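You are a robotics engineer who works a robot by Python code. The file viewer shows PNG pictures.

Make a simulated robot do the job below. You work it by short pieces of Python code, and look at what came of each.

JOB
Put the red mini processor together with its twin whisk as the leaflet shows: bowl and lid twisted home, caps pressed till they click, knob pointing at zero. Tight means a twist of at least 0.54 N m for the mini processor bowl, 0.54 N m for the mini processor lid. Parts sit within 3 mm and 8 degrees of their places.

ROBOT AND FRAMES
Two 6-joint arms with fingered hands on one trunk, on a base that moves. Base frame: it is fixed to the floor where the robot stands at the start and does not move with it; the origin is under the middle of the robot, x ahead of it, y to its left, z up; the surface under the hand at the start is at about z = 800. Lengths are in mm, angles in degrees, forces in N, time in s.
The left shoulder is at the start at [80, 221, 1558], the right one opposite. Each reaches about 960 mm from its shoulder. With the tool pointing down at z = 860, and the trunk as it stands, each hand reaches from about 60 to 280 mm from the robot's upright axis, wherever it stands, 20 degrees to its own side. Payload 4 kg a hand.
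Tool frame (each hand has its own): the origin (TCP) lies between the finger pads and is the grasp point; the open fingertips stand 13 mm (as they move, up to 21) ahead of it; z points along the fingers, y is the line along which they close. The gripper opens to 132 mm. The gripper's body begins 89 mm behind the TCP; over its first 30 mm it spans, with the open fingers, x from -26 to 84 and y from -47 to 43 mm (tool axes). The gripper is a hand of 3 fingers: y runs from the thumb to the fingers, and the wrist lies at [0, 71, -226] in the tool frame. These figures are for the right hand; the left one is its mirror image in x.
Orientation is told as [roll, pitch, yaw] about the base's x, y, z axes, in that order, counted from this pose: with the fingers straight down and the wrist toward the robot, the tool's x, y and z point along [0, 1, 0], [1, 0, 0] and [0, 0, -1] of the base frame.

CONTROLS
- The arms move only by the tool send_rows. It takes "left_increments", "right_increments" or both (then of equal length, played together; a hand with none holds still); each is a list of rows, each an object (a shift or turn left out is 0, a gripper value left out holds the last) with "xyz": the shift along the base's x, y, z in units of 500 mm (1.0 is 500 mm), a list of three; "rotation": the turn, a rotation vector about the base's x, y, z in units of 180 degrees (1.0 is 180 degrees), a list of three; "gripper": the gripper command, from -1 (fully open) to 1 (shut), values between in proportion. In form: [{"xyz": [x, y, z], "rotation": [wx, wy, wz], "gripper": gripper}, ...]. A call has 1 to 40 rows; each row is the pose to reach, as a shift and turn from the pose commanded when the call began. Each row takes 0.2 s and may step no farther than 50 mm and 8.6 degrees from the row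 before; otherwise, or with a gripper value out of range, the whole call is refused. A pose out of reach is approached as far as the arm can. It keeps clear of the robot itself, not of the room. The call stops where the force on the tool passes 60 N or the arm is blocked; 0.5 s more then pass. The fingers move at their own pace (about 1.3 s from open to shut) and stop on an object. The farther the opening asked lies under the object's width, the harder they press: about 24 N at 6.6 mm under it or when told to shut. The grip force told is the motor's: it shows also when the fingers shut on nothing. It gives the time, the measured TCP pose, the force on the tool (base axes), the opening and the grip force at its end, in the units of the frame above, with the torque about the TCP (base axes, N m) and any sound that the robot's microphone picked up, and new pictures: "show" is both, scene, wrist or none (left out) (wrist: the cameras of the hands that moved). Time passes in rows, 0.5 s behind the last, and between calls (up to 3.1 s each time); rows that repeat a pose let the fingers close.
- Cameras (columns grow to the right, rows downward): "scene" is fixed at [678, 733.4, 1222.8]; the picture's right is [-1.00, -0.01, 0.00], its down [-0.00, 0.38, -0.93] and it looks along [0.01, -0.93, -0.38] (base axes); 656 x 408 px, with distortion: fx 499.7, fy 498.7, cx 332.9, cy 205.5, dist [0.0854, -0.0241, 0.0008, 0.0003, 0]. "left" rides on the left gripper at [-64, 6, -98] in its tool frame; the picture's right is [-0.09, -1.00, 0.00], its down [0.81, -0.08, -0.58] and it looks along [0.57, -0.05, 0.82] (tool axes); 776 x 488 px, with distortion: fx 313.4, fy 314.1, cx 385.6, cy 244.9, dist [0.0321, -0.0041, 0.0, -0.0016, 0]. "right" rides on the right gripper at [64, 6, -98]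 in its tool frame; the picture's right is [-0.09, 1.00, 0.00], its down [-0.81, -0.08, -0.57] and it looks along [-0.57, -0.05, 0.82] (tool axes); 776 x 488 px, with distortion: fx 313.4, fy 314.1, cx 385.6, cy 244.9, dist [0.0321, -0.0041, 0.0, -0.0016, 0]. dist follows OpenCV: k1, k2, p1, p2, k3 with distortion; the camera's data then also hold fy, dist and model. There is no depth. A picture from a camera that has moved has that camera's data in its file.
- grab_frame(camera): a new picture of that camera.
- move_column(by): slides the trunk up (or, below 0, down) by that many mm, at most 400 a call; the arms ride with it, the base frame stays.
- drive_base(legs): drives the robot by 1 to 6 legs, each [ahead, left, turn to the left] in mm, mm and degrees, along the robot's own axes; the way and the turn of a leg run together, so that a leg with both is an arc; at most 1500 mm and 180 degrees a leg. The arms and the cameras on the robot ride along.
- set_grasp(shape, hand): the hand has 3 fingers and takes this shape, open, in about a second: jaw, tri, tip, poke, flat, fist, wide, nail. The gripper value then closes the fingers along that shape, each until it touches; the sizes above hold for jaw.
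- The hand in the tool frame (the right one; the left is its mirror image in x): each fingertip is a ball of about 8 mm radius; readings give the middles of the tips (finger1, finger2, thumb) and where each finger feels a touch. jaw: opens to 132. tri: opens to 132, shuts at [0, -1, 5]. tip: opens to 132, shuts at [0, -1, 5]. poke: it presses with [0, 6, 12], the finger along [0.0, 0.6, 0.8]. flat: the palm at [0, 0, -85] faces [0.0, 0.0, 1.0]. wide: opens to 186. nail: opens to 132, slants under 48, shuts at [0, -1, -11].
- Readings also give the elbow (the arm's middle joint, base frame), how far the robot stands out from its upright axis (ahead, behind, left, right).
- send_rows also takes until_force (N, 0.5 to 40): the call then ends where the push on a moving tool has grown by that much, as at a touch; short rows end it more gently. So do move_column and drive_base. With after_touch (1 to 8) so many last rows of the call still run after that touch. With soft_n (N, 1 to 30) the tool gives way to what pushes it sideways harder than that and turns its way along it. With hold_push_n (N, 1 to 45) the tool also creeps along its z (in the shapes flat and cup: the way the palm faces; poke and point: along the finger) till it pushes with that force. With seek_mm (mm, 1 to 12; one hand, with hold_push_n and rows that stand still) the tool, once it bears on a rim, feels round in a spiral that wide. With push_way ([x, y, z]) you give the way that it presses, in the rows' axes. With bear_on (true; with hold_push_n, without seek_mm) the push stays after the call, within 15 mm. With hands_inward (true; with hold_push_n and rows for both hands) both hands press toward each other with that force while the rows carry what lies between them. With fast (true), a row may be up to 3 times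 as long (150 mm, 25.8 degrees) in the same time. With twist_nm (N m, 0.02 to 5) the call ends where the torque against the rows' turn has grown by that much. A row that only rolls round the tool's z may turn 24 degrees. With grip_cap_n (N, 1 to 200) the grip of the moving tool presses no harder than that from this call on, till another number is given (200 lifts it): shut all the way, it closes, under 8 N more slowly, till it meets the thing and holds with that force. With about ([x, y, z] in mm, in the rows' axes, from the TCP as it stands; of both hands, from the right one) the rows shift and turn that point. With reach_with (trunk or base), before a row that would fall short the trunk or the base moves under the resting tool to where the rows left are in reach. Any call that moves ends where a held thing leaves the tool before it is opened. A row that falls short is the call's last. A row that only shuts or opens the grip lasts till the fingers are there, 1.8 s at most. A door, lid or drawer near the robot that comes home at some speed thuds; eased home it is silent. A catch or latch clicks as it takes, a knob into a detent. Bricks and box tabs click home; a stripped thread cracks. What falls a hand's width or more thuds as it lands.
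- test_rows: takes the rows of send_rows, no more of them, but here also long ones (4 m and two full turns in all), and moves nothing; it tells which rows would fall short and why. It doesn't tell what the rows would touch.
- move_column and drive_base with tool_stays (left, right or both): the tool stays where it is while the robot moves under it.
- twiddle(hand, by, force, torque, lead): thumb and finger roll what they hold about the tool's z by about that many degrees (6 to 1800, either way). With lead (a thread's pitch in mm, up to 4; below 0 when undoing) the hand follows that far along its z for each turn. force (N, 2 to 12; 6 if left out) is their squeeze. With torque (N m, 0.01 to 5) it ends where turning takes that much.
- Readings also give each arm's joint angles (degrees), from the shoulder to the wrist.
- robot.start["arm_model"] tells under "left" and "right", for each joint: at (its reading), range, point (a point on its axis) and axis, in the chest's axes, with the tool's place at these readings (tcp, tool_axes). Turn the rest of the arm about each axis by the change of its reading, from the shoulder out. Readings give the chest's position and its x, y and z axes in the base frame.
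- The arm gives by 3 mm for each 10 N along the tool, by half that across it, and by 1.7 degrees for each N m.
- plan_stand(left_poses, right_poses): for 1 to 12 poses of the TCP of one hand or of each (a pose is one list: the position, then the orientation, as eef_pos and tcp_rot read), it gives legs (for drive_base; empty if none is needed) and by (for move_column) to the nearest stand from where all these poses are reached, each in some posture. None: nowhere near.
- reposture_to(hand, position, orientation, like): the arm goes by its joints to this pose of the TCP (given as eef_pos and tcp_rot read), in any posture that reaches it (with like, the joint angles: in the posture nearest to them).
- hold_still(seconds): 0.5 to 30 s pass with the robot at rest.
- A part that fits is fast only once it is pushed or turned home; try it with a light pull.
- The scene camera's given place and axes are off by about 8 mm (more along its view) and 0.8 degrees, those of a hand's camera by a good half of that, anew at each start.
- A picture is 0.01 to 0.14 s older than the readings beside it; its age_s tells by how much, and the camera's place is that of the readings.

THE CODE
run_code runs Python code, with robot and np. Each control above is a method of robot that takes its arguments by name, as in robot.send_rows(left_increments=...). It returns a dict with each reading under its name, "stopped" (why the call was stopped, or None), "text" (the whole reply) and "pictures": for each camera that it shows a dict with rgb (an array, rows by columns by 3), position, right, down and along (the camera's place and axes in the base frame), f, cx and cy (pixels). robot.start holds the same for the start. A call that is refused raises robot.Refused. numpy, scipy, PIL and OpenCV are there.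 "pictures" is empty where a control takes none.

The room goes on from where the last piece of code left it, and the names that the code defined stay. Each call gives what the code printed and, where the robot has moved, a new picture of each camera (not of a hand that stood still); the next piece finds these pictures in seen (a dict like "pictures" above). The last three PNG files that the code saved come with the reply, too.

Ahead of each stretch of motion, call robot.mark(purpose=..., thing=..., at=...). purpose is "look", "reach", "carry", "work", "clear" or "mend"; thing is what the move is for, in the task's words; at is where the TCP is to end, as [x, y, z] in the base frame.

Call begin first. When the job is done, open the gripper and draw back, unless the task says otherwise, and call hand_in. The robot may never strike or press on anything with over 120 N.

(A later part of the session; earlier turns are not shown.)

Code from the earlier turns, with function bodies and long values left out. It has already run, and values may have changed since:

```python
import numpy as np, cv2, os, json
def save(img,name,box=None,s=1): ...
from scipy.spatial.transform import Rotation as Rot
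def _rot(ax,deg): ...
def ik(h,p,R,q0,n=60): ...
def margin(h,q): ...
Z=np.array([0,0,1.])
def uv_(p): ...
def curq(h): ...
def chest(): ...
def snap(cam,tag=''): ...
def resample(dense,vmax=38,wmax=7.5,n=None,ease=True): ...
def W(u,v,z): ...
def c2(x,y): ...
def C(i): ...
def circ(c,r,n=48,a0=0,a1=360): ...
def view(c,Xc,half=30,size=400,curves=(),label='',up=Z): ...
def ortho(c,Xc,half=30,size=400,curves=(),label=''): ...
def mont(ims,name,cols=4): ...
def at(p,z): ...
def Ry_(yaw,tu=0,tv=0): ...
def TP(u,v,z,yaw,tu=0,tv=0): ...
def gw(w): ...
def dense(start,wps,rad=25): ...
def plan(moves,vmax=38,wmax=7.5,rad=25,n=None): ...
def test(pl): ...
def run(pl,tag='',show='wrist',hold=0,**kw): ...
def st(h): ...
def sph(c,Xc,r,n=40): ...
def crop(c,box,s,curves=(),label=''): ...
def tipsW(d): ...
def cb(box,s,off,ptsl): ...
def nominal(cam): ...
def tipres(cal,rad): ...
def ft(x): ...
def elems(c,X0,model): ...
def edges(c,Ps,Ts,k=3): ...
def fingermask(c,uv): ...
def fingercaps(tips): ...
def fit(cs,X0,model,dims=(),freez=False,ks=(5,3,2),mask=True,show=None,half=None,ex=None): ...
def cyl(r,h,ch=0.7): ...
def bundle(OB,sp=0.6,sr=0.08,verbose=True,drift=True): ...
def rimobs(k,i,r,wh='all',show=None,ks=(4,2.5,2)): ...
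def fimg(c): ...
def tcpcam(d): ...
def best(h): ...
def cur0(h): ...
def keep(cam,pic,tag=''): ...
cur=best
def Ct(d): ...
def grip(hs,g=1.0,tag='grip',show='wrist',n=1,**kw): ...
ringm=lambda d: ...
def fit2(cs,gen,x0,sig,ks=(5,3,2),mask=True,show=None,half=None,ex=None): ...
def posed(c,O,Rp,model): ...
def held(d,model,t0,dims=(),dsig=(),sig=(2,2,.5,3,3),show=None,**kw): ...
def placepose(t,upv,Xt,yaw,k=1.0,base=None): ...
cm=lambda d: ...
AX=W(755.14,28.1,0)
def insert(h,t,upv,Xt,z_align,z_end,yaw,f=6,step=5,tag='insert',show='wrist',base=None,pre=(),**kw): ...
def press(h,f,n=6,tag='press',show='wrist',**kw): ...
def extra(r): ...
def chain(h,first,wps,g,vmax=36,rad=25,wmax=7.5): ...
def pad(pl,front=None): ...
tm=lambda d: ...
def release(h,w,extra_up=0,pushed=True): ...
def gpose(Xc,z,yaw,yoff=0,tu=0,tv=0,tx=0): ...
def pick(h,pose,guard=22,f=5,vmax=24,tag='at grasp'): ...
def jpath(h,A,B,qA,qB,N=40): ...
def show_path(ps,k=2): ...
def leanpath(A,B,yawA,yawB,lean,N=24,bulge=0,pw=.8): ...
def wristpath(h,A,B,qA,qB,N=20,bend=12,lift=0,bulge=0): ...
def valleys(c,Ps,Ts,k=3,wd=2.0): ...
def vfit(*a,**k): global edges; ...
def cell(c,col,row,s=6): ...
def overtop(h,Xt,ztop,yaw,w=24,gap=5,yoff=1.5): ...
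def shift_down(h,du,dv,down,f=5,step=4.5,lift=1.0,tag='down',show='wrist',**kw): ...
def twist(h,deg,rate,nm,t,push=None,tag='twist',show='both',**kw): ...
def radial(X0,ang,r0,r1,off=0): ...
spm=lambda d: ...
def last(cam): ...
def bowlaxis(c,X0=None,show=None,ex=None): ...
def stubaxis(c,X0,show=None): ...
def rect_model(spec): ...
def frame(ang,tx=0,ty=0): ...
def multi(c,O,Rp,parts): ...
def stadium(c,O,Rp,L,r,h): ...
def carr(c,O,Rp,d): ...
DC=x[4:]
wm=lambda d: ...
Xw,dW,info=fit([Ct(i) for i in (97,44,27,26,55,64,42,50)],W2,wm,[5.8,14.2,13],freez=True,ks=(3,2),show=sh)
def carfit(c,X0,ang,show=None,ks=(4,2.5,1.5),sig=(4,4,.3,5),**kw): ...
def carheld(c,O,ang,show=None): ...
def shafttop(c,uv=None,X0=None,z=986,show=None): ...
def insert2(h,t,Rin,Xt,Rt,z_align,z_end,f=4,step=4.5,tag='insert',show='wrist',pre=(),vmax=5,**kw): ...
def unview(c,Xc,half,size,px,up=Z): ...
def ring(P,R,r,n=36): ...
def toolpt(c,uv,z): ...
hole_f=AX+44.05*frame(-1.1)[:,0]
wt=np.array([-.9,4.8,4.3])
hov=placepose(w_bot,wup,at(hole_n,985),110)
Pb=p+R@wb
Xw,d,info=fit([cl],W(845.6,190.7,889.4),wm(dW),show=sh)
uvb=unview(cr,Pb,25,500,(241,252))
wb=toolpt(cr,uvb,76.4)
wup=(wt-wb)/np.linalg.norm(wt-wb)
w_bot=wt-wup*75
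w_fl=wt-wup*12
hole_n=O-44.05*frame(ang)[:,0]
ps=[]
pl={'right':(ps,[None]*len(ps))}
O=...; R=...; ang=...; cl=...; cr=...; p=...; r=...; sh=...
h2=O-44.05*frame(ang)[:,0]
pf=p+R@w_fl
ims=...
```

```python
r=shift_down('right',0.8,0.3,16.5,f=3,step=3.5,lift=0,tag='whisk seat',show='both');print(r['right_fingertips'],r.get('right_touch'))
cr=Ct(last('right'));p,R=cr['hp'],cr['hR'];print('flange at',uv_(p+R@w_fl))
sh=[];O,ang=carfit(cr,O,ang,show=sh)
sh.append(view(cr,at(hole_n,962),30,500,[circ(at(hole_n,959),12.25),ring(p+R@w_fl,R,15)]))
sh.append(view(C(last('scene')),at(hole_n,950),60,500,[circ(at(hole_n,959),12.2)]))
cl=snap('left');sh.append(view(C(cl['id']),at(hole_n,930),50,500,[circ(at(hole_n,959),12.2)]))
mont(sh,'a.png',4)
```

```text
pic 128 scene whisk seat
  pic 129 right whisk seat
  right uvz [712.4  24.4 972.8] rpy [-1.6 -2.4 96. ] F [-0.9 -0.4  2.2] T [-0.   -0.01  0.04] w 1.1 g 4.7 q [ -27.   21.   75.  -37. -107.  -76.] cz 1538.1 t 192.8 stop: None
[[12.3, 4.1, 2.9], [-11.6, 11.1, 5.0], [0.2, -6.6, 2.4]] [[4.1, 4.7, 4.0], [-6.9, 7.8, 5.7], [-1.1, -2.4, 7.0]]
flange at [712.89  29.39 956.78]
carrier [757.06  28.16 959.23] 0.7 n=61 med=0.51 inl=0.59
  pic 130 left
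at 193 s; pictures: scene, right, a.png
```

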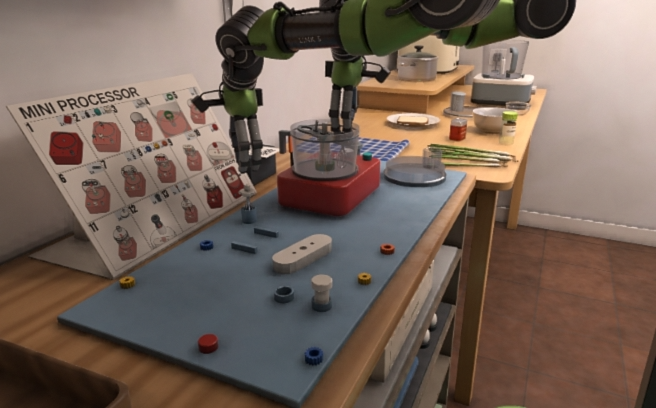

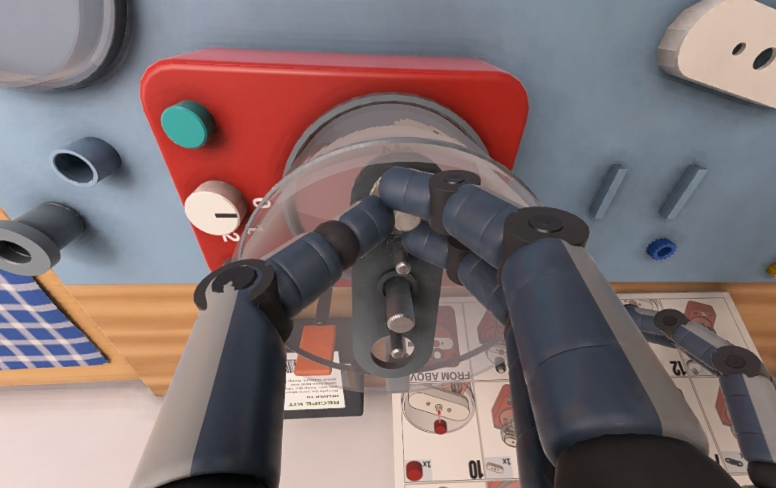

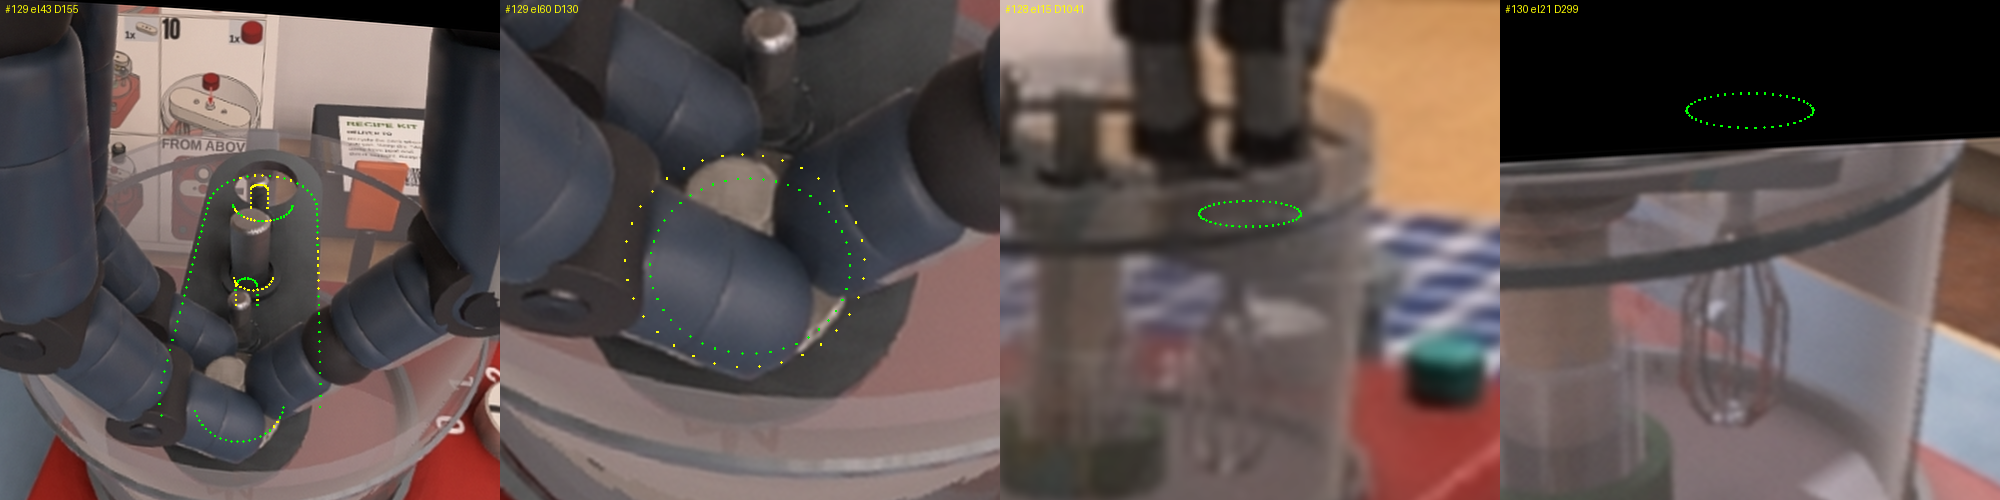

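```python
def carfit2(cs,X0,ang,tx=0,ty=0,show=None,ks=(5,3,2,1.5),sig=(3,3,3,5,5,8),**kw):
    x,info=fit2([cs] if isinstance(cs,dict) else cs,lambda c,x:carr(c,x[:3],frame(x[3],x[4],x[5]),DC),np.r_[X0,ang,tx,ty],sig,show=show,ks=ks,**kw);print('carrier',uv_(x[:3]),x[3:].round(1),info);return x
sh=[]
for ty in (-3,-6,-9):
    x=carfit2(cr,W(756,28,961),-2,0,ty,show=sh)
    print('  near hole',uv_(x[:3]-44.05*frame(*x[3:])[:,0]))
mont(sh,'a.png',3)
mont([view(C(last('scene')),at(AX,950),80,800),view(C(cl['id']),at(AX,930),80,800)],'b.png',2)
```

```text
carrier [754.68  28.63 963.68] [-1.5  0.2 -9.5] n=109 med=0.28 inl=0.89
  near hole [711.25  29.79 956.42]
carrier [752.72  28.76 963.3 ] [-1.4  0.7 -5.9] n=80 med=0.39 inl=0.75
  near hole [708.92  29.87 958.78]
carrier [754.7   28.63 963.67] [-1.5  0.2 -9.5] n=109 med=0.28 inl=0.88
  near hole [711.27  29.8  956.39]
at 193 s; pictures: a.png, b.png
```

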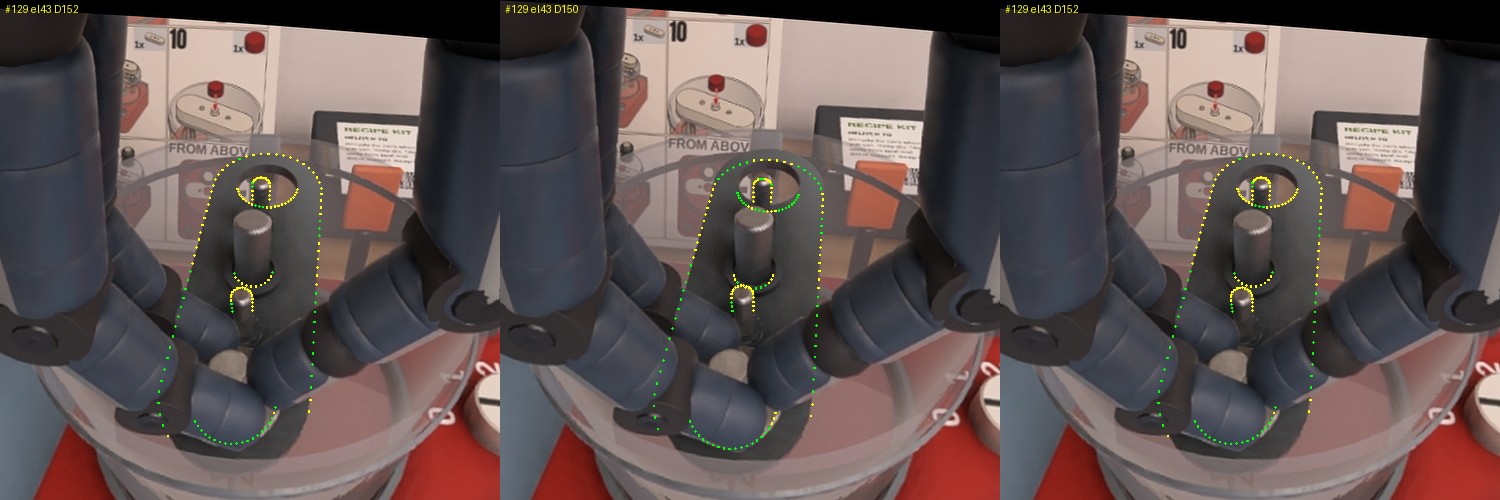

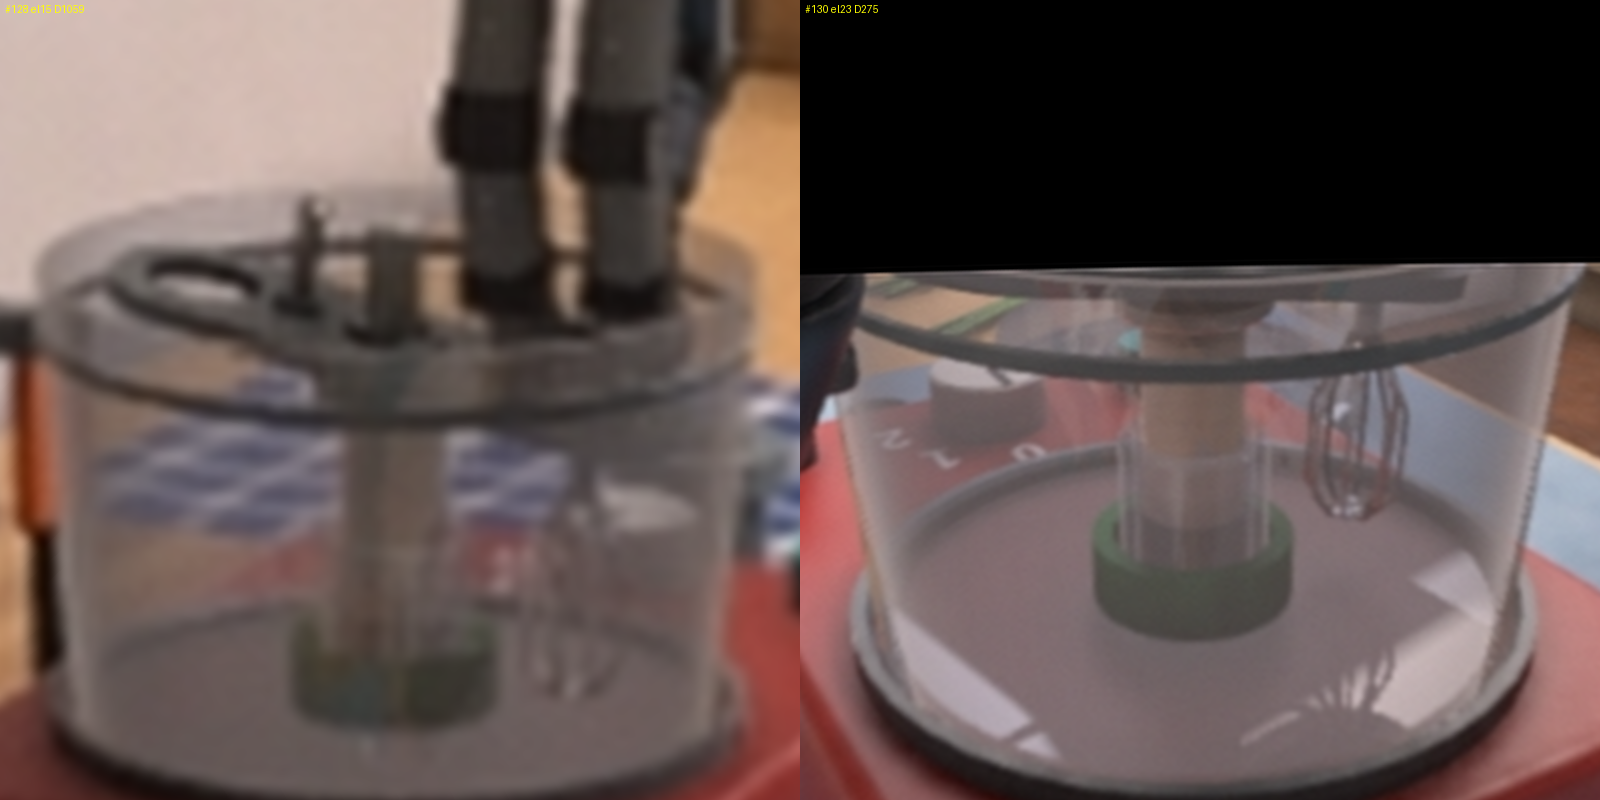

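```python
p,R=cur('right');R2=Ry_(104)
ps=[(p+Z*2,R),(p+Z*3.5,R),(p+Z*3.5,R),(p+Z*4,R),(p+Z*12,R),(p+Z*28+W(1,0,0),Rot.from_matrix([R,R2]).mean().as_matrix()),(p+Z*42+W(2,-3,0),R2)]
gs=[None,None,gw(11)]+[gw(11)]*4
robot.mark(purpose='clear',thing='whisk',at=[float(a) for a in ps[-1][0]])
r=run({'right':(ps,gs)},'whisk let go',show='both');print(r['right_fingertips'],r.get('right_touch'))
cr=Ct(last('right'));sh=[];x=carfit2(cr,W(756,28,959),-1.5,0,0,show=sh)
cl=snap('left')
mont(sh+[view(C(last('scene')),at(AX,950),80,500),view(C(cl['id']),at(AX,930),80,500)],'b.png',3)
```

```text
pic 131 scene whisk let go
  pic 132 right whisk let go
  right uvz [ 713.2   20.4 1014.4] rpy [  0.    0.  103.8] F [-0.7  0.7 -0.5] T [ 0.01 -0.   -0.01] w 11.2 g 0.1 q [ -28.   22.   81.  -41. -108.  -87.] cz 1538.0 t 195.6 stop: None
[[12.5, 14.7, 5.5], [-12.6, 13.7, 4.4], [0.4, -15.0, 4.6]] None
carrier [752.07  26.22 964.51] [-3.5 -1.4 -2.6] n=91 med=0.34 inl=0.86
  pic 133 left
at 196 s; pictures: scene, right, b.png
```

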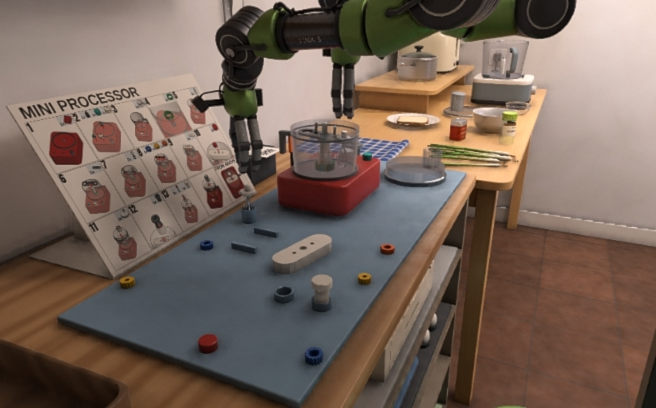

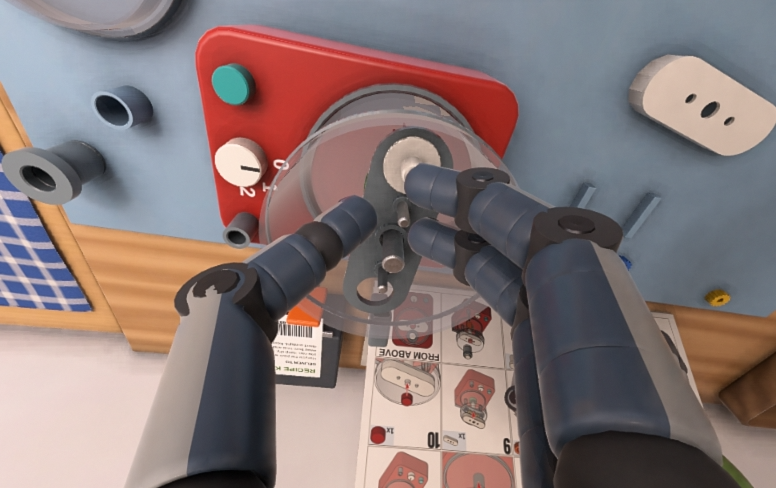

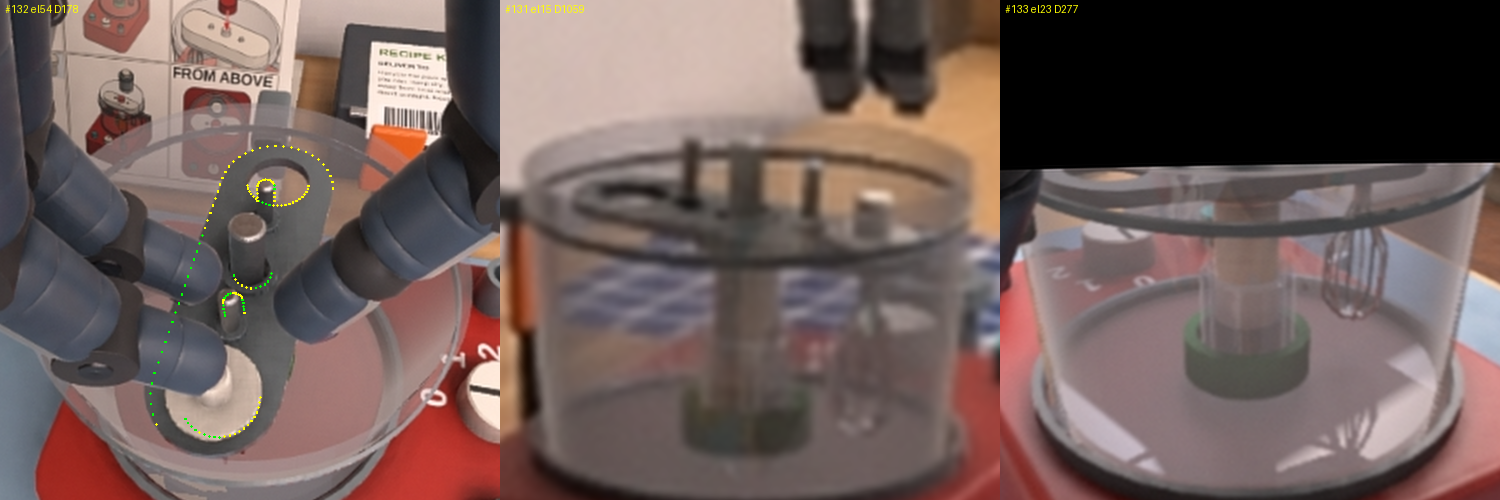

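```python
sh=[]
S=shafttop(cr,X0=W(755,28,0),show=sh)
def carr2(c,O,Rp):
    L,r,rh,pp,ph,hx=DC
    p1,t1,face=stadium(c,O,Rp,L,r,0);p1,t1=p1[~face],t1[~face]
    return p1,t1
def carm(c,O,Rp,near=True,far=True):
    L,r,rh,pp,ph,hx=DC
    p1,t1,face=stadium(c,O,Rp,L,r,0);p1,t1=p1[~face],t1[~face]
    parts=[((s*pp,0,ph),[('arc',2.9,-.4,'far'),('side',3,-1,3,-9)]) for s in (1,-1)]
    for s,on in ((-1,near),(1,far)):
        if on: parts+=[((s*hx,0,2),[('arc',14.9,-.3,(60,150)),('arc',14.9,-.3,(210,300)),('arc',14.9,-1.7,'near')])]
        else: parts+=[((s*hx,0,0),[('arc',rh,0,'near')])]
    p2,t2=multi(c,O,Rp,parts);return np.vstack([p1,p2]),np.vstack([t1,t2])
def carfit3(cs,S,z=959,ang=-2,tx=0,ty=0,near=True,far=False,show=None,ks=(5,3,2,1.5),sig=(.5,.5,3,5,5,8),**kw):
    x,info=fit2([cs] if isinstance(cs,dict) else cs,lambda c,x:carm(c,x[:3],frame(x[3],x[4],x[5]),near,far),np.r_[at(S,z),ang,tx,ty],sig,show=show,ks=ks,**kw);print('carrier',uv_(x[:3]),x[3:].round(1),info);return x
for z,ty in ((959,0),(961,-3)):
    x=carfit3(cr,S,z,-3,0,ty,show=sh)
cs=C(last('scene'));Rp=frame(*x[3:])
sh.append(view(cs,at(AX,965),60,500,[carm(cs,at(AX,959),frame(-3),True,False)[0]]))
sh.append(view(cs,at(AX,965),60,500,[carm(cs,at(AX,x[2]),Rp,True,False)[0]]))
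sh.append(view(C(117),at(AX,965),60,500,[]))
mont(sh,'a.png',3)
```

```text
shaft top [756.83  29.08 986.  ] n=21 med=0.15 inl=0.81
carrier [755.93  28.25 960.43] [-5.9  0.1 -3.2] n=120 med=0.32 inl=0.79
carrier [755.9   28.24 960.49] [-5.9  0.  -3.2] n=120 med=0.31 inl=0.80
at 196 s; pictures: a.png
```

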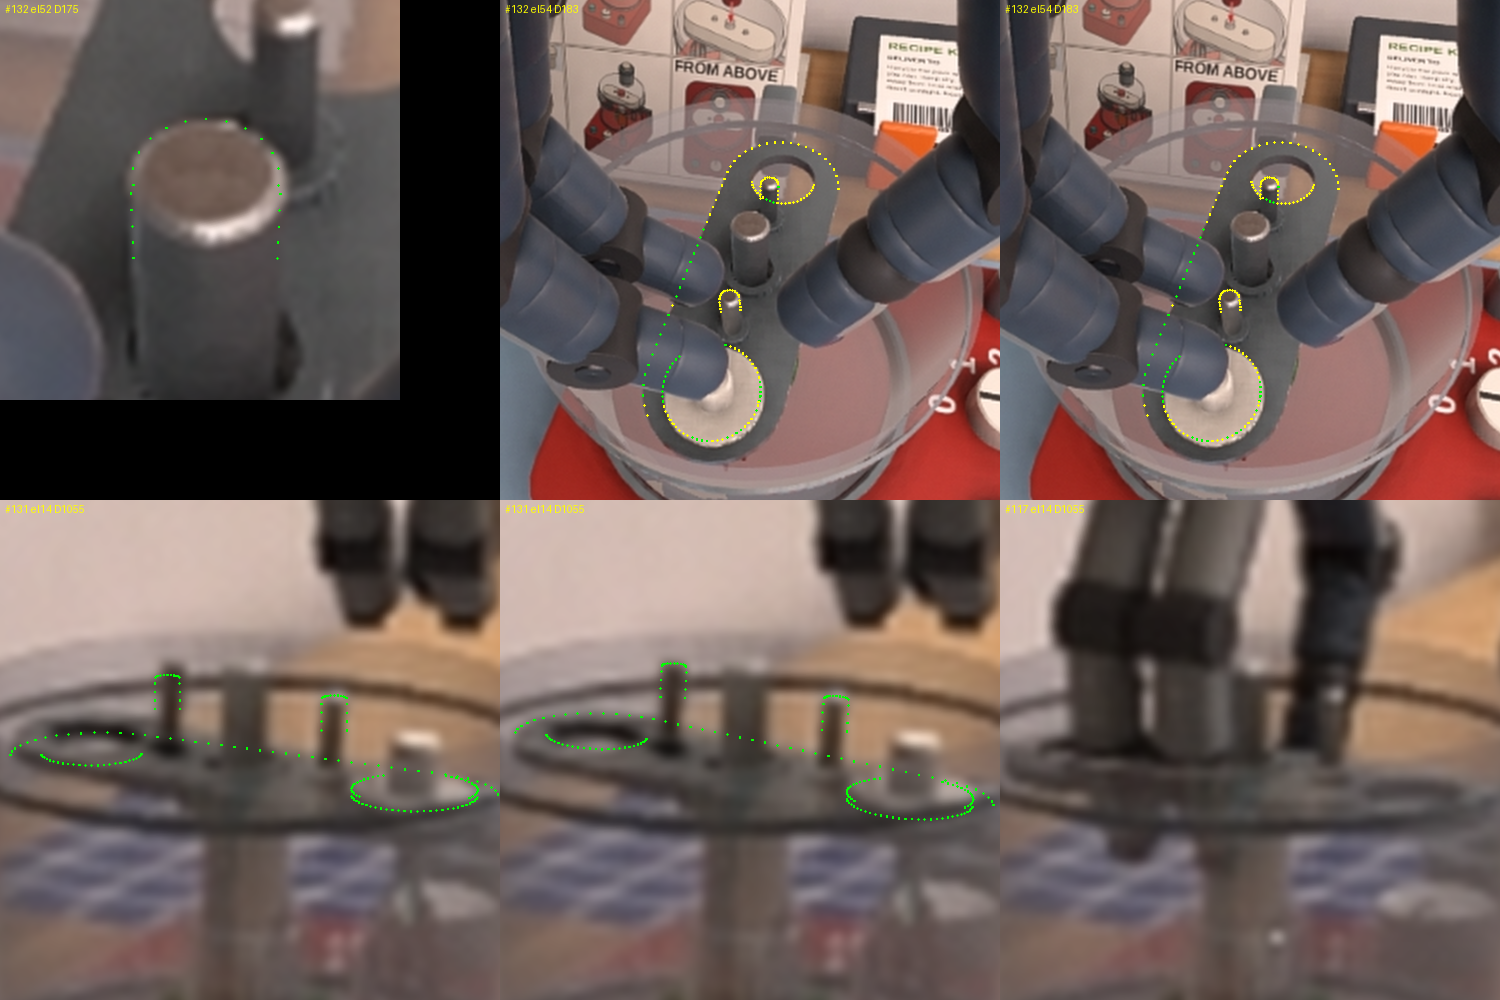

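```python
def feas(h,pose,cz):
    cp,cR=chest();cp=at(cp,cz);q=curq(h);best_=None
    p0,R0_=cur(h)
    for a,b in resample(dense((p0+Z*(cz-chest()[0][2]),R0_),[pose]),60,15):
        q,e=ik(h,cR.T@(a-cp),cR.T@b,q)
    return margin(h,q) if e<1 else -99,q
pts={'blue1':(544.8,508.4,826),'blue2':(849.6,320.3,826),'yel1':(553.7,312.6,826),'yel2':(882.3,471.2,826),'orange':(553.6,201.7,826),'cover':(676,284,830),'redcap':(677,542,826),'wpush':(585,400,856)}
for cz in (1538,1470,1430,1400,1370):
    print('chest',cz)
    for k,(u,v,z) in pts.items():
        print('  ',k,[(y,int(feas('left',TP(u,v,z,y),cz)[0])) for y in (90,105,120,135,150,165,180)])
    for k,(u,v,z) in {'near':(711,28,975),'nearH':(711,28,1015),'far':(799,28,975),'farH':(799,28,1015),'farW':(799,28,1075)}.items():
        print('  ',k,[(y,int(feas('left',TP(u,v,z,y),cz)[0])) for y in (75,82,90,98,110)])
```

```text
chest 1538
   blue1 [(90, 11), (105, 17), (120, 25), (135, 33), (150, 43), (165, 53), (180, 50)]
   blue2 [(90, -99), (105, -99), (120, -99), (135, -99), (150, -99), (165, -99), (180, -99)]
   yel1 [(90, 24), (105, 33), (120, 42), (135, 52), (150, 50), (165, 29), (180, 0)]
   yel2 [(90, -99), (105, -99), (120, -99), (135, -99), (150, -99), (165, -99), (180, -99)]
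   orange [(90, 36), (105, 46), (120, 53), (135, 44), (150, 20), (165, -99), (180, -99)]
   cover [(90, 31), (105, 39), (120, 49), (135, 58), (150, 41), (165, 18), (180, -99)]
   redcap [(90, -99), (105, 9), (120, 23), (135, 32), (150, 38), (165, 43), (180, 43)]
   wpush [(90, 13), (105, 22), (120, 31), (135, 41), (150, 51), (165, 43), (180, 22)]
   near [(75, 25), (82, 29), (90, 33), (98, 38), (110, 41)]
   nearH [(75, 20), (82, 24), (90, 28), (98, 32), (110, 38)]
   far [(75, 29), (82, 33), (90, 37), (98, 41), (110, 46)]
   farH [(75, 26), (82, 29), (90, 33), (98, 37), (110, 43)]
   farW [(75, 18), (82, 22), (90, 26), (98, 30), (110, 35)]
chest 1470
   blue1 [(90, 0), (105, 7), (120, 15), (135, 24), (150, 34), (165, 44), (180, 42)]
   blue2 [(90, -99), (105, -99), (120, 10), (135, 24), (150, 31), (165, 23), (180, -99)]
   yel1 [(90, 14), (105, 24), (120, 34), (135, 42), (150, 41), (165, 23), (180, -99)]
   yel2 [(90, -99), (105, -99), (120, -99), (135, -99), (150, -99), (165, -99), (180, -99)]
   orange [(90, 27), (105, 37), (120, 43), (135, 37), (150, 16), (165, -99), (180, -99)]
   cover [(90, 21), (105, 30), (120, 39), (135, 48), (150, 34), (165, 13), (180, -99)]
   redcap [(90, 13), (105, 19), (120, 26), (135, 34), (150, 43), (165, 52), (180, 35)]
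   wpush [(90, 4), (105, 13), (120, 22), (135, 32), (150, 41), (165, 37), (180, 18)]
   near [(75, 16), (82, 20), (90, 25), (98, 29), (110, 34)]
   nearH [(75, 12), (82, 16), (90, 20), (98, 24), (110, 29)]
   far [(75, 22), (82, 26), (90, 30), (98, 34), (110, 39)]
   farH [(75, 17), (82, 21), (90, 25), (98, 29), (110, 34)]
   farW [(75, 11), (82, 14), (90, 18), (98, 22), (110, 27)]
chest 1430
   blue1 [(90, -99), (105, 2), (120, 10), (135, 19), (150, 29), (165, 38), (180, 39)]
   blue2 [(90, -99), (105, 19), (120, 30), (135, 37), (150, 39), (165, 19), (180, -99)]
   yel1 [(90, 9), (105, 19), (120, 29), (135, 35), (150, 34), (165, 21), (180, -99)]
   yel2 [(90, -99), (105, -99), (120, -99), (135, -99), (150, -99), (165, 10), (180, 19)]
   orange [(90, 22), (105, 32), (120, 36), (135, 34), (150, 14), (165, -99), (180, -99)]
   cover [(90, 16), (105, 25), (120, 34), (135, 43), (150, 30), (165, 11), (180, -99)]
   redcap [(90, 6), (105, 12), (120, 20), (135, 28), (150, 37), (165, 46), (180, 32)]
   wpush [(90, 0), (105, 7), (120, 17), (135, 26), (150, 36), (165, 34), (180, 16)]
   near [(75, 12), (82, 16), (90, 20), (98, 24), (110, 29)]
   nearH [(75, 8), (82, 11), (90, 15), (98, 19), (110, 24)]
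   far [(75, 17), (82, 21), (90, 25), (98, 29), (110, 34)]
   farH [(75, 13), (82, 16), (90, 20), (98, 24), (110, 29)]
   farW [(75, 7), (82, 10), (90, 14), (98, 17), (110, 22)]
chest 1400
   blue1 [(90, -99), (105, -99), (120, 6), (135, 15), (150, 25), (165, 34), (180, 36)]
   blue2 [(90, 18), (105, 30), (120, 39), (135, 45), (150, 36), (165, 17), (180, -99)]
   yel1 [(90, 5), (105, 15), (120, 25), (135, 30), (150, 29), (165, 19), (180, -99)]
   yel2 [(90, -99), (105, -99), (120, -99), (135, -99), (150, 16), (165, 26), (180, 17)]
   orange [(90, 18), (105, 28), (120, 31), (135, 29), (150, 12), (165, -99), (180, -99)]
   cover [(90, 12), (105, 21), (120, 30), (135, 39), (150, 28), (165, 10), (180, -99)]
   redcap [(90, 1), (105, 8), (120, 16), (135, 24), (150, 33), (165, 41), (180, 29)]
   wpush [(90, -99), (105, 4), (120, 13), (135, 22), (150, 32), (165, 30), (180, 14)]
   near [(75, 9), (82, 12), (90, 16), (98, 20), (110, 25)]
   nearH [(75, 4), (82, 8), (90, 12), (98, 15), (110, 20)]
   far [(75, 14), (82, 17), (90, 21), (98, 25), (110, 30)]
   farH [(75, 10), (82, 13), (90, 17), (98, 21), (110, 25)]
   farW [(75, 4), (82, 8), (90, 11), (98, 14), (110, 19)]
chest 1370
   blue1 [(90, -99), (105, -99), (120, 2), (135, 12), (150, 21), (165, 30), (180, 32)]
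   blue2 [(90, 23), (105, 29), (120, 37), (135, 44), (150, 33), (165, 15), (180, -99)]
   yel1 [(90, 2), (105, 11), (120, 21), (135, 26), (150, 24), (165, 17), (180, -99)]
   yel2 [(90, -99), (105, -99), (120, -99), (135, 17), (150, 28), (165, 34), (180, 14)]
   orange [(90, 14), (105, 24), (120, 27), (135, 25), (150, 11), (165, -99), (180, -99)]
   cover [(90, 8), (105, 17), (120, 26), (135, 34), (150, 26), (165, 9), (180, -99)]
   redcap [(90, -99), (105, 4), (120, 12), (135, 21), (150, 29), (165, 37), (180, 27)]
   wpush [(90, -99), (105, 0), (120, 9), (135, 18), (150, 27), (165, 26), (180, 13)]
   near [(75, 5), (82, 9), (90, 13), (98, 16), (110, 21)]
   nearH [(75, 1), (82, 5), (90, 8), (98, 12), (110, 16)]
   far [(75, 11), (82, 14), (90, 18), (98, 22), (110, 27)]
   farH [(75, 7), (82, 10), (90, 14), (98, 17), (110, 22)]
   farW [(75, 2), (82, 5), (90, 8), (98, 12), (110, 16)]
at 196 s; pictures: none, as the robot has not moved
```

```python
cl=Ct(last('left'));Xw,d,info=fit([cl],W(845.6,190.7,889.4),wm(dW));print('whisk1',uv_(Xw),info)
gp=gpose(Xw,891.8,140,2.8,tx=-1.0)
pk=TP(640,-190,1115,150)
pl=plan({'right':([TP(700,-20,1050,112),pk],gw(11)),'left':([(gp[0]+Z*20,gp[1])],gw(26))},vmax=36)
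if test(pl):
    robot.mark(purpose='reach',thing='whisk',at=[float(a) for a in gp[0]])
    r=run(pl,'approach',show='wrist')
    cl=Ct(last('left'));sh=[];Xw,d,info=fit([cl],Xw,wm(dW),show=sh);print('whisk1',uv_(Xw),info, 'in tool',cl['hR'].T@(Xw-cl['hp']));mont(sh,'a.png')
```

```text
whisk1 [846.36 191.   889.4 ] n=76 med=0.35 inl=0.75
right 10 margin 7 err 0.0 qend [   0.    1.  126.  -18.  -91. -157.]
left 10 margin 34 err 0.1 qend [ -6.  33.  46.  28. -48. 133.]
every row is in reach
  pic 134 right approach
  pic 135 left approach
  right uvz [ 640.6 -189.4 1115.5] rpy [  0.1  -0.2 150. ] F [-0.6 -0.3  0. ] T [-0.04 -0.02 -0.03] w 11.2 g 0.0 q [   0.    1.  126.  -18.  -91. -157.] cz 1539.2 t 198.6 stop: None
  left uvz [847.3 187.6 912. ] rpy [  0.3  -1.4 140. ] F [-0.7  0.   0.1] T [-0.02 -0.03 -0.01] w 25.9 g 0.1 q [ -6.  32.  47.  28. -49. 133.] cz 1539.2 t 198.6 stop: None
whisk1 [844.9  191.13 889.4 ] n=62 med=0.44 inl=0.81 in tool [-1.27  3.51 22.68]
at 199 s; pictures: scene, right, left, a.png
```

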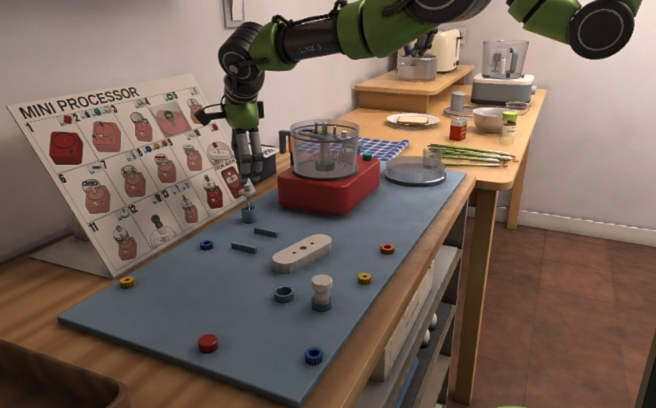

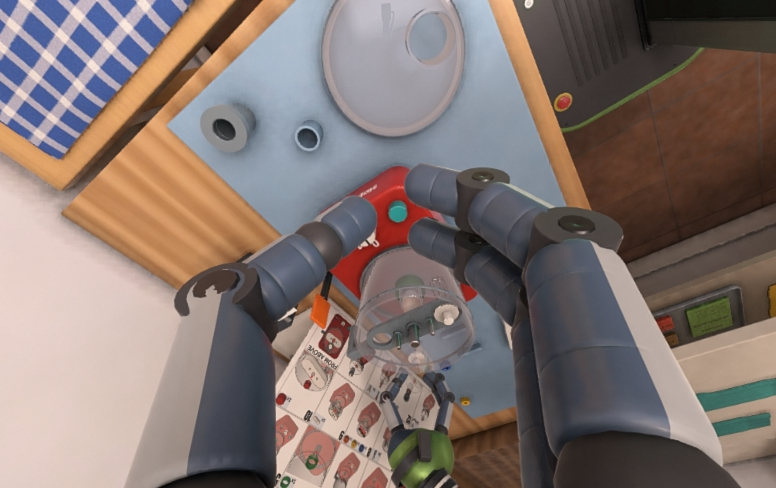

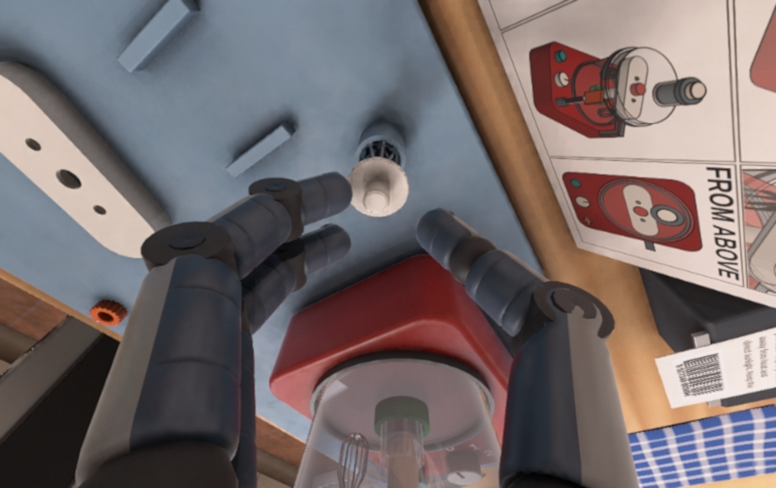

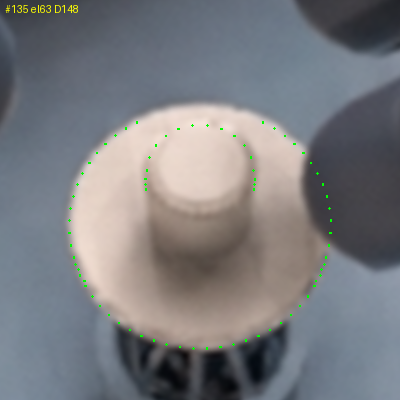

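```python
gp=gpose(Xw,891.6,140,3.0,tx=-1.0)
r=pick('left',gp,f=4)
cl=Ct(last('left'));sh=[];Xw,d,info=fit([cl],Xw,wm(dW),show=sh);print('whisk1',uv_(Xw),info, 'in tool',cl['hR'].T@(Xw-cl['hp']))
Xw2,d,info=fit([cl],Xw,wm(dW),freez=True,show=sh);print('whisk1',uv_(Xw2),info, 'in tool',cl['hR'].T@(Xw2-cl['hp']));print(r['left_fingertips']);mont(sh,'a.png')
```

```text
pic 136 left at grasp
  left uvz [849.5 189.  891.2] rpy [ -0.5  -0.6 140.1] F [-0.1  0.3 -0.7] T [-0.02 -0.01 -0.02] w 25.9 g 0.0 q [ -6.  34.  41.  30. -44. 129.] cz 1539.2 t 200.1 stop: None
   touch None
whisk1 [846.39 191.   889.4 ] n=54 med=0.30 inl=0.72 in tool [0.49 3.64 1.8 ]
whisk1 [846.45 191.1  889.66] n=54 med=0.30 inl=0.69 in tool [0.37 3.66 1.55]
[[-12.2, 20.9, 5.6], [11.5, 21.1, 5.1], [0.4, -21.2, 3.7]]
at 200 s; pictures: scene, left, a.png
```

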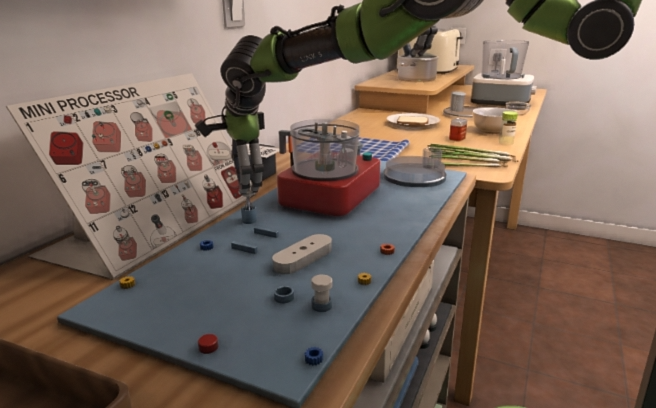

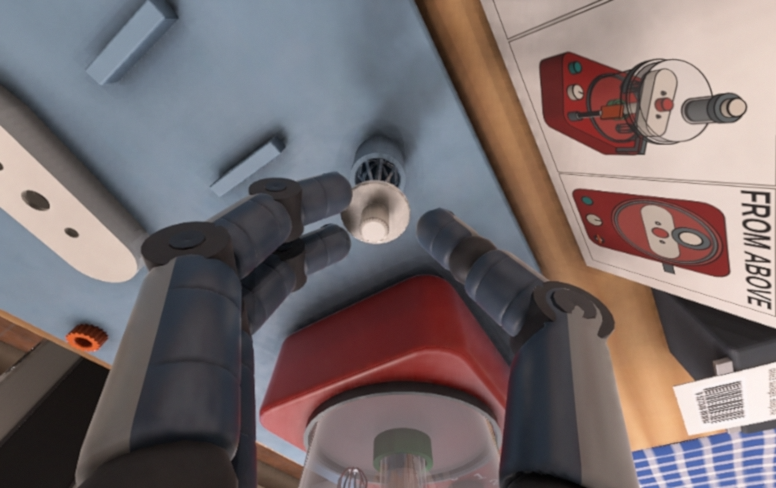

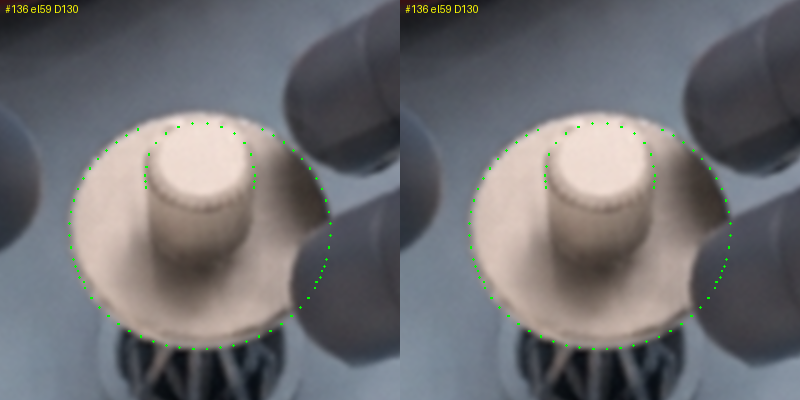

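```python
r=grip('left',1.0,grip_cap_n=6,n=2);print(r.get('left_touch'))
cl=Ct(last('left'));mont([view(cl,Xw-Z*10,30,700)],'a.png')
```

```text
pic 137 left grip
  >> left_mean force: [-0.45, 0.83, 0.03] | right_mean force: [0.0, -0.03, -0.21]
  left uvz [849.  189.2 890.7] rpy [ -0.5  -0.7 140.1] F [-1.   1.   0.1] T [0.08 0.05 0.02] w 11.6 g 5.8 q [ -6.  34.  41.  30. -44. 129.] cz 1539.2 t 201.9 stop: None
   tips [[-11.9, 13.1, 6.1], [12.1, 13.6, 5.6], [0.0, -13.7, 3.9]]
[[-6.7, 12.8, 15.3], [7.8, 12.6, 13.9], [1.5, -7.3, 2.6]]
at 202 s; pictures: scene, left, a.png
```

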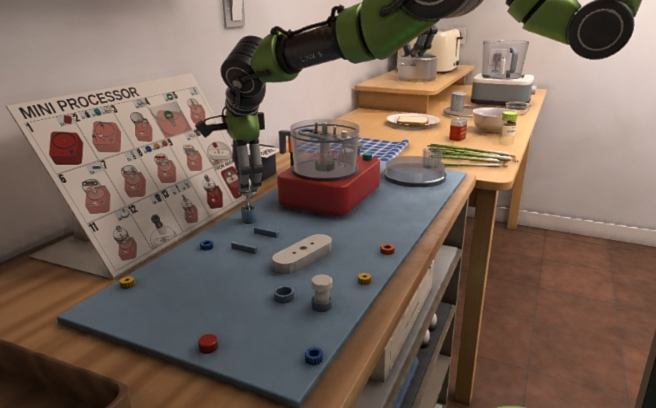

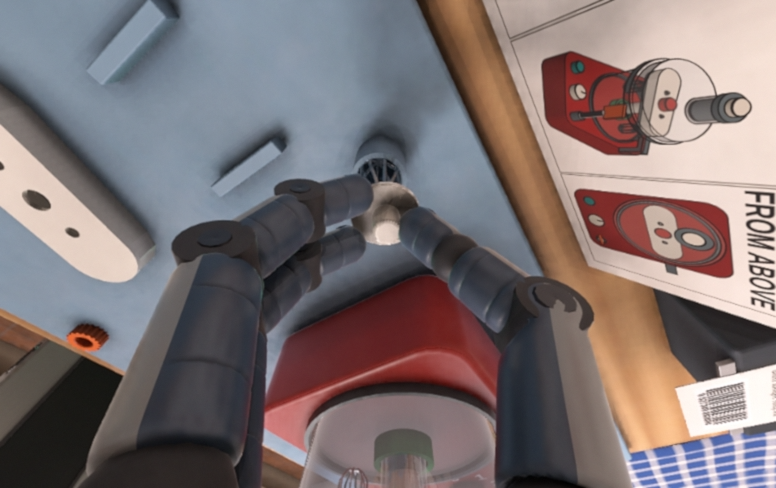

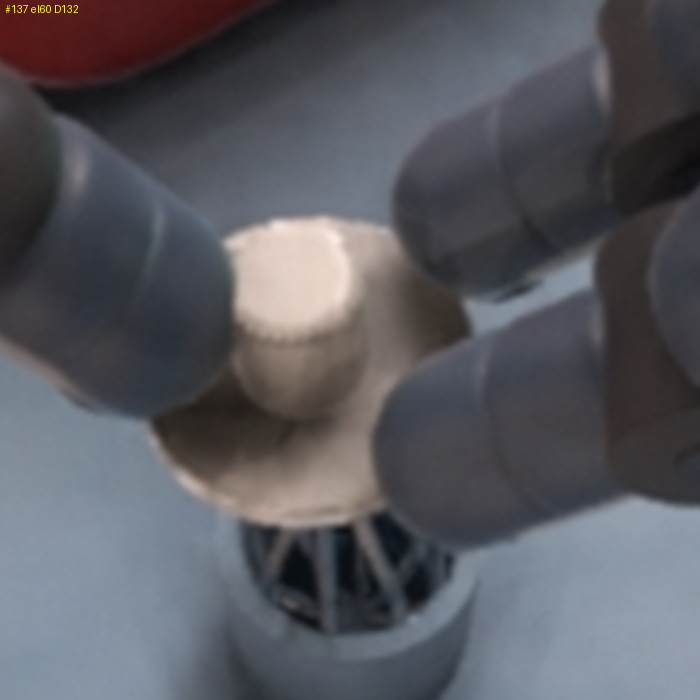

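```python
p,R=cur('left');R2=R@_rot([1,0,0],-1.2);p2=p+Z*1.7+R[:,1]*-0.5
robot.mark(purpose='mend',thing='whisk',at=[float(a) for a in p2])
r=run({'left':([(p,R),(p2,R2),(p2,R2),(p2,R2),(p2,R2)],[gw(20),gw(20),gw(20),1.,1.])},'regrip');print(r['left_fingertips'],r.get('left_touch'))
cl=Ct(last('left'));mont([view(cl,Xw-Z*10,30,700)],'a.png')
```

```text
pic 138 left regrip
  >> left_mean force: [0.03, 0.06, 0.02] | right_mean force: [-0.02, -0.07, 0.1]
  left uvz [849.6 188.2 893.8] rpy [ -0.3  -1.8 140. ] F [-0.2 -0.4  0.1] T [ 0.02 -0.01 -0.05] w 2.3 g 6.1 q [ -6.  34.  40.  29. -45. 130.] cz 1539.2 t 204.9 stop: None
[[-11.8, 6.6, 4.9], [11.9, 5.2, 5.1], [-0.1, -9.4, 3.1]] [[-5.4, 5.3, 5.0], [6.4, 4.3, 5.5], [0.3, -3.0, 4.5]]
at 205 s; pictures: scene, left, a.png
```

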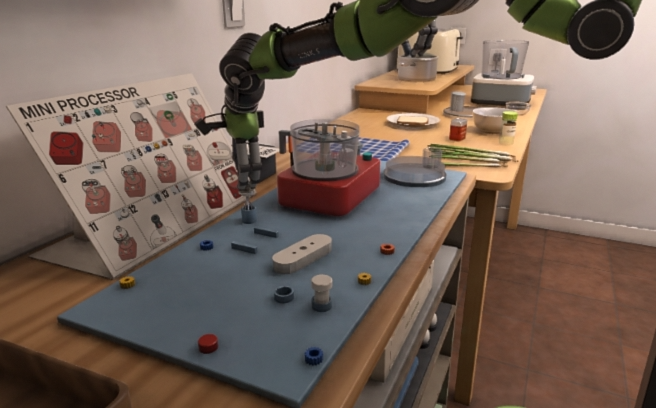

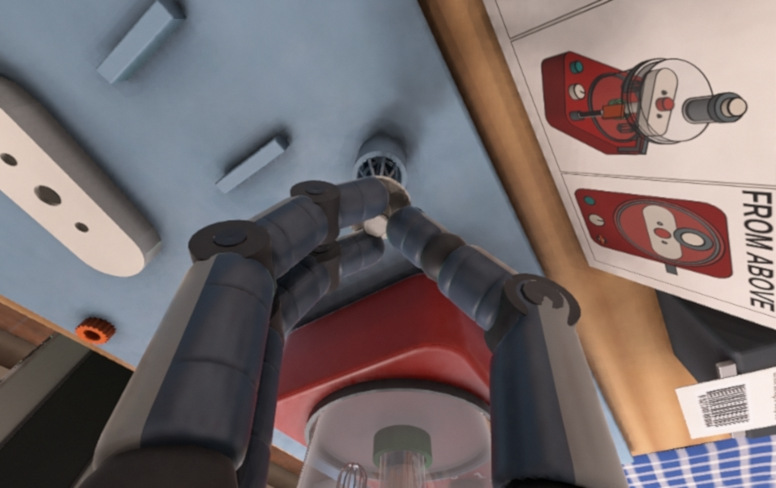

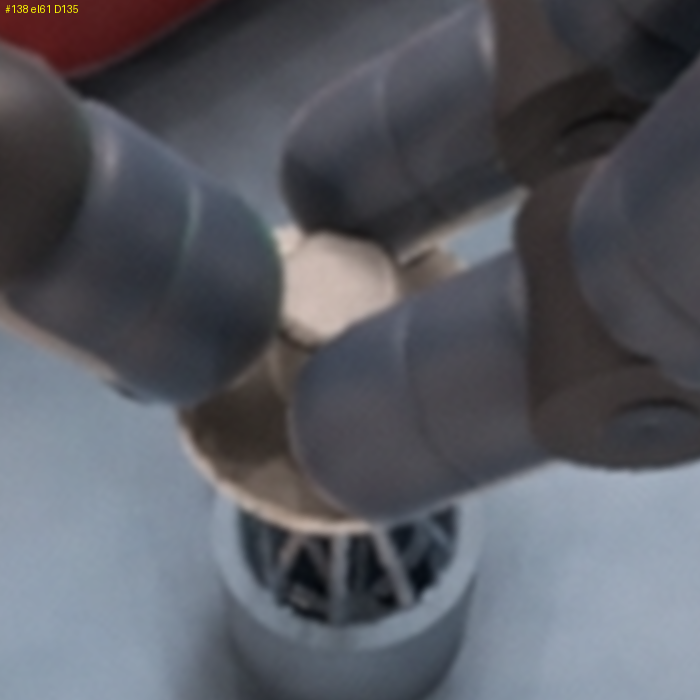

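```python
p,R=cur('left')
robot.mark(purpose='carry',thing='whisk',at=[float(a) for a in at(hole_f,976)])
r=run({'left':([(p+Z*5,R),(p+Z*14,R),(p+Z*22,R)],[None]*3)},'lift',show='both');print(r['left_fingertips'],r.get('left_touch'))
cl=Ct(last('left'));p,R=cl['hp'],cl['hR'];lt=np.array([.3,3,4.4]);sh=[]
t,up,d=held(cl['id'],wm(dW),lt,show=sh)
mont(sh+[view(cl,p-Z*50,35,500),view(C(last('scene')),p-Z*45,55,500)],'a.png')
```

```text
pic 139 scene lift
  pic 140 left lift
  left uvz [850.8 188.3 915.9] rpy [ -0.4  -1.7 140. ] F [-0.3 -0.3 -0.9] T [0.02 0.05 0.03] w 2.0 g 6.0 q [ -6.  32.  47.  27. -49. 134.] cz 1539.2 t 206.1 stop: None
[[-11.8, 6.6, 4.9], [11.9, 5.2, 5.1], [-0.1, -9.4, 3.1]] [[-6.0, 4.8, 5.0], [6.2, 4.0, 4.6], [-0.6, -3.7, 4.7]]
held [ 0.86  3.13  4.38 -0.03  0.3 ] n=14 med=0.16 inl=1.00
at 206 s; pictures: scene, left, a.png
```

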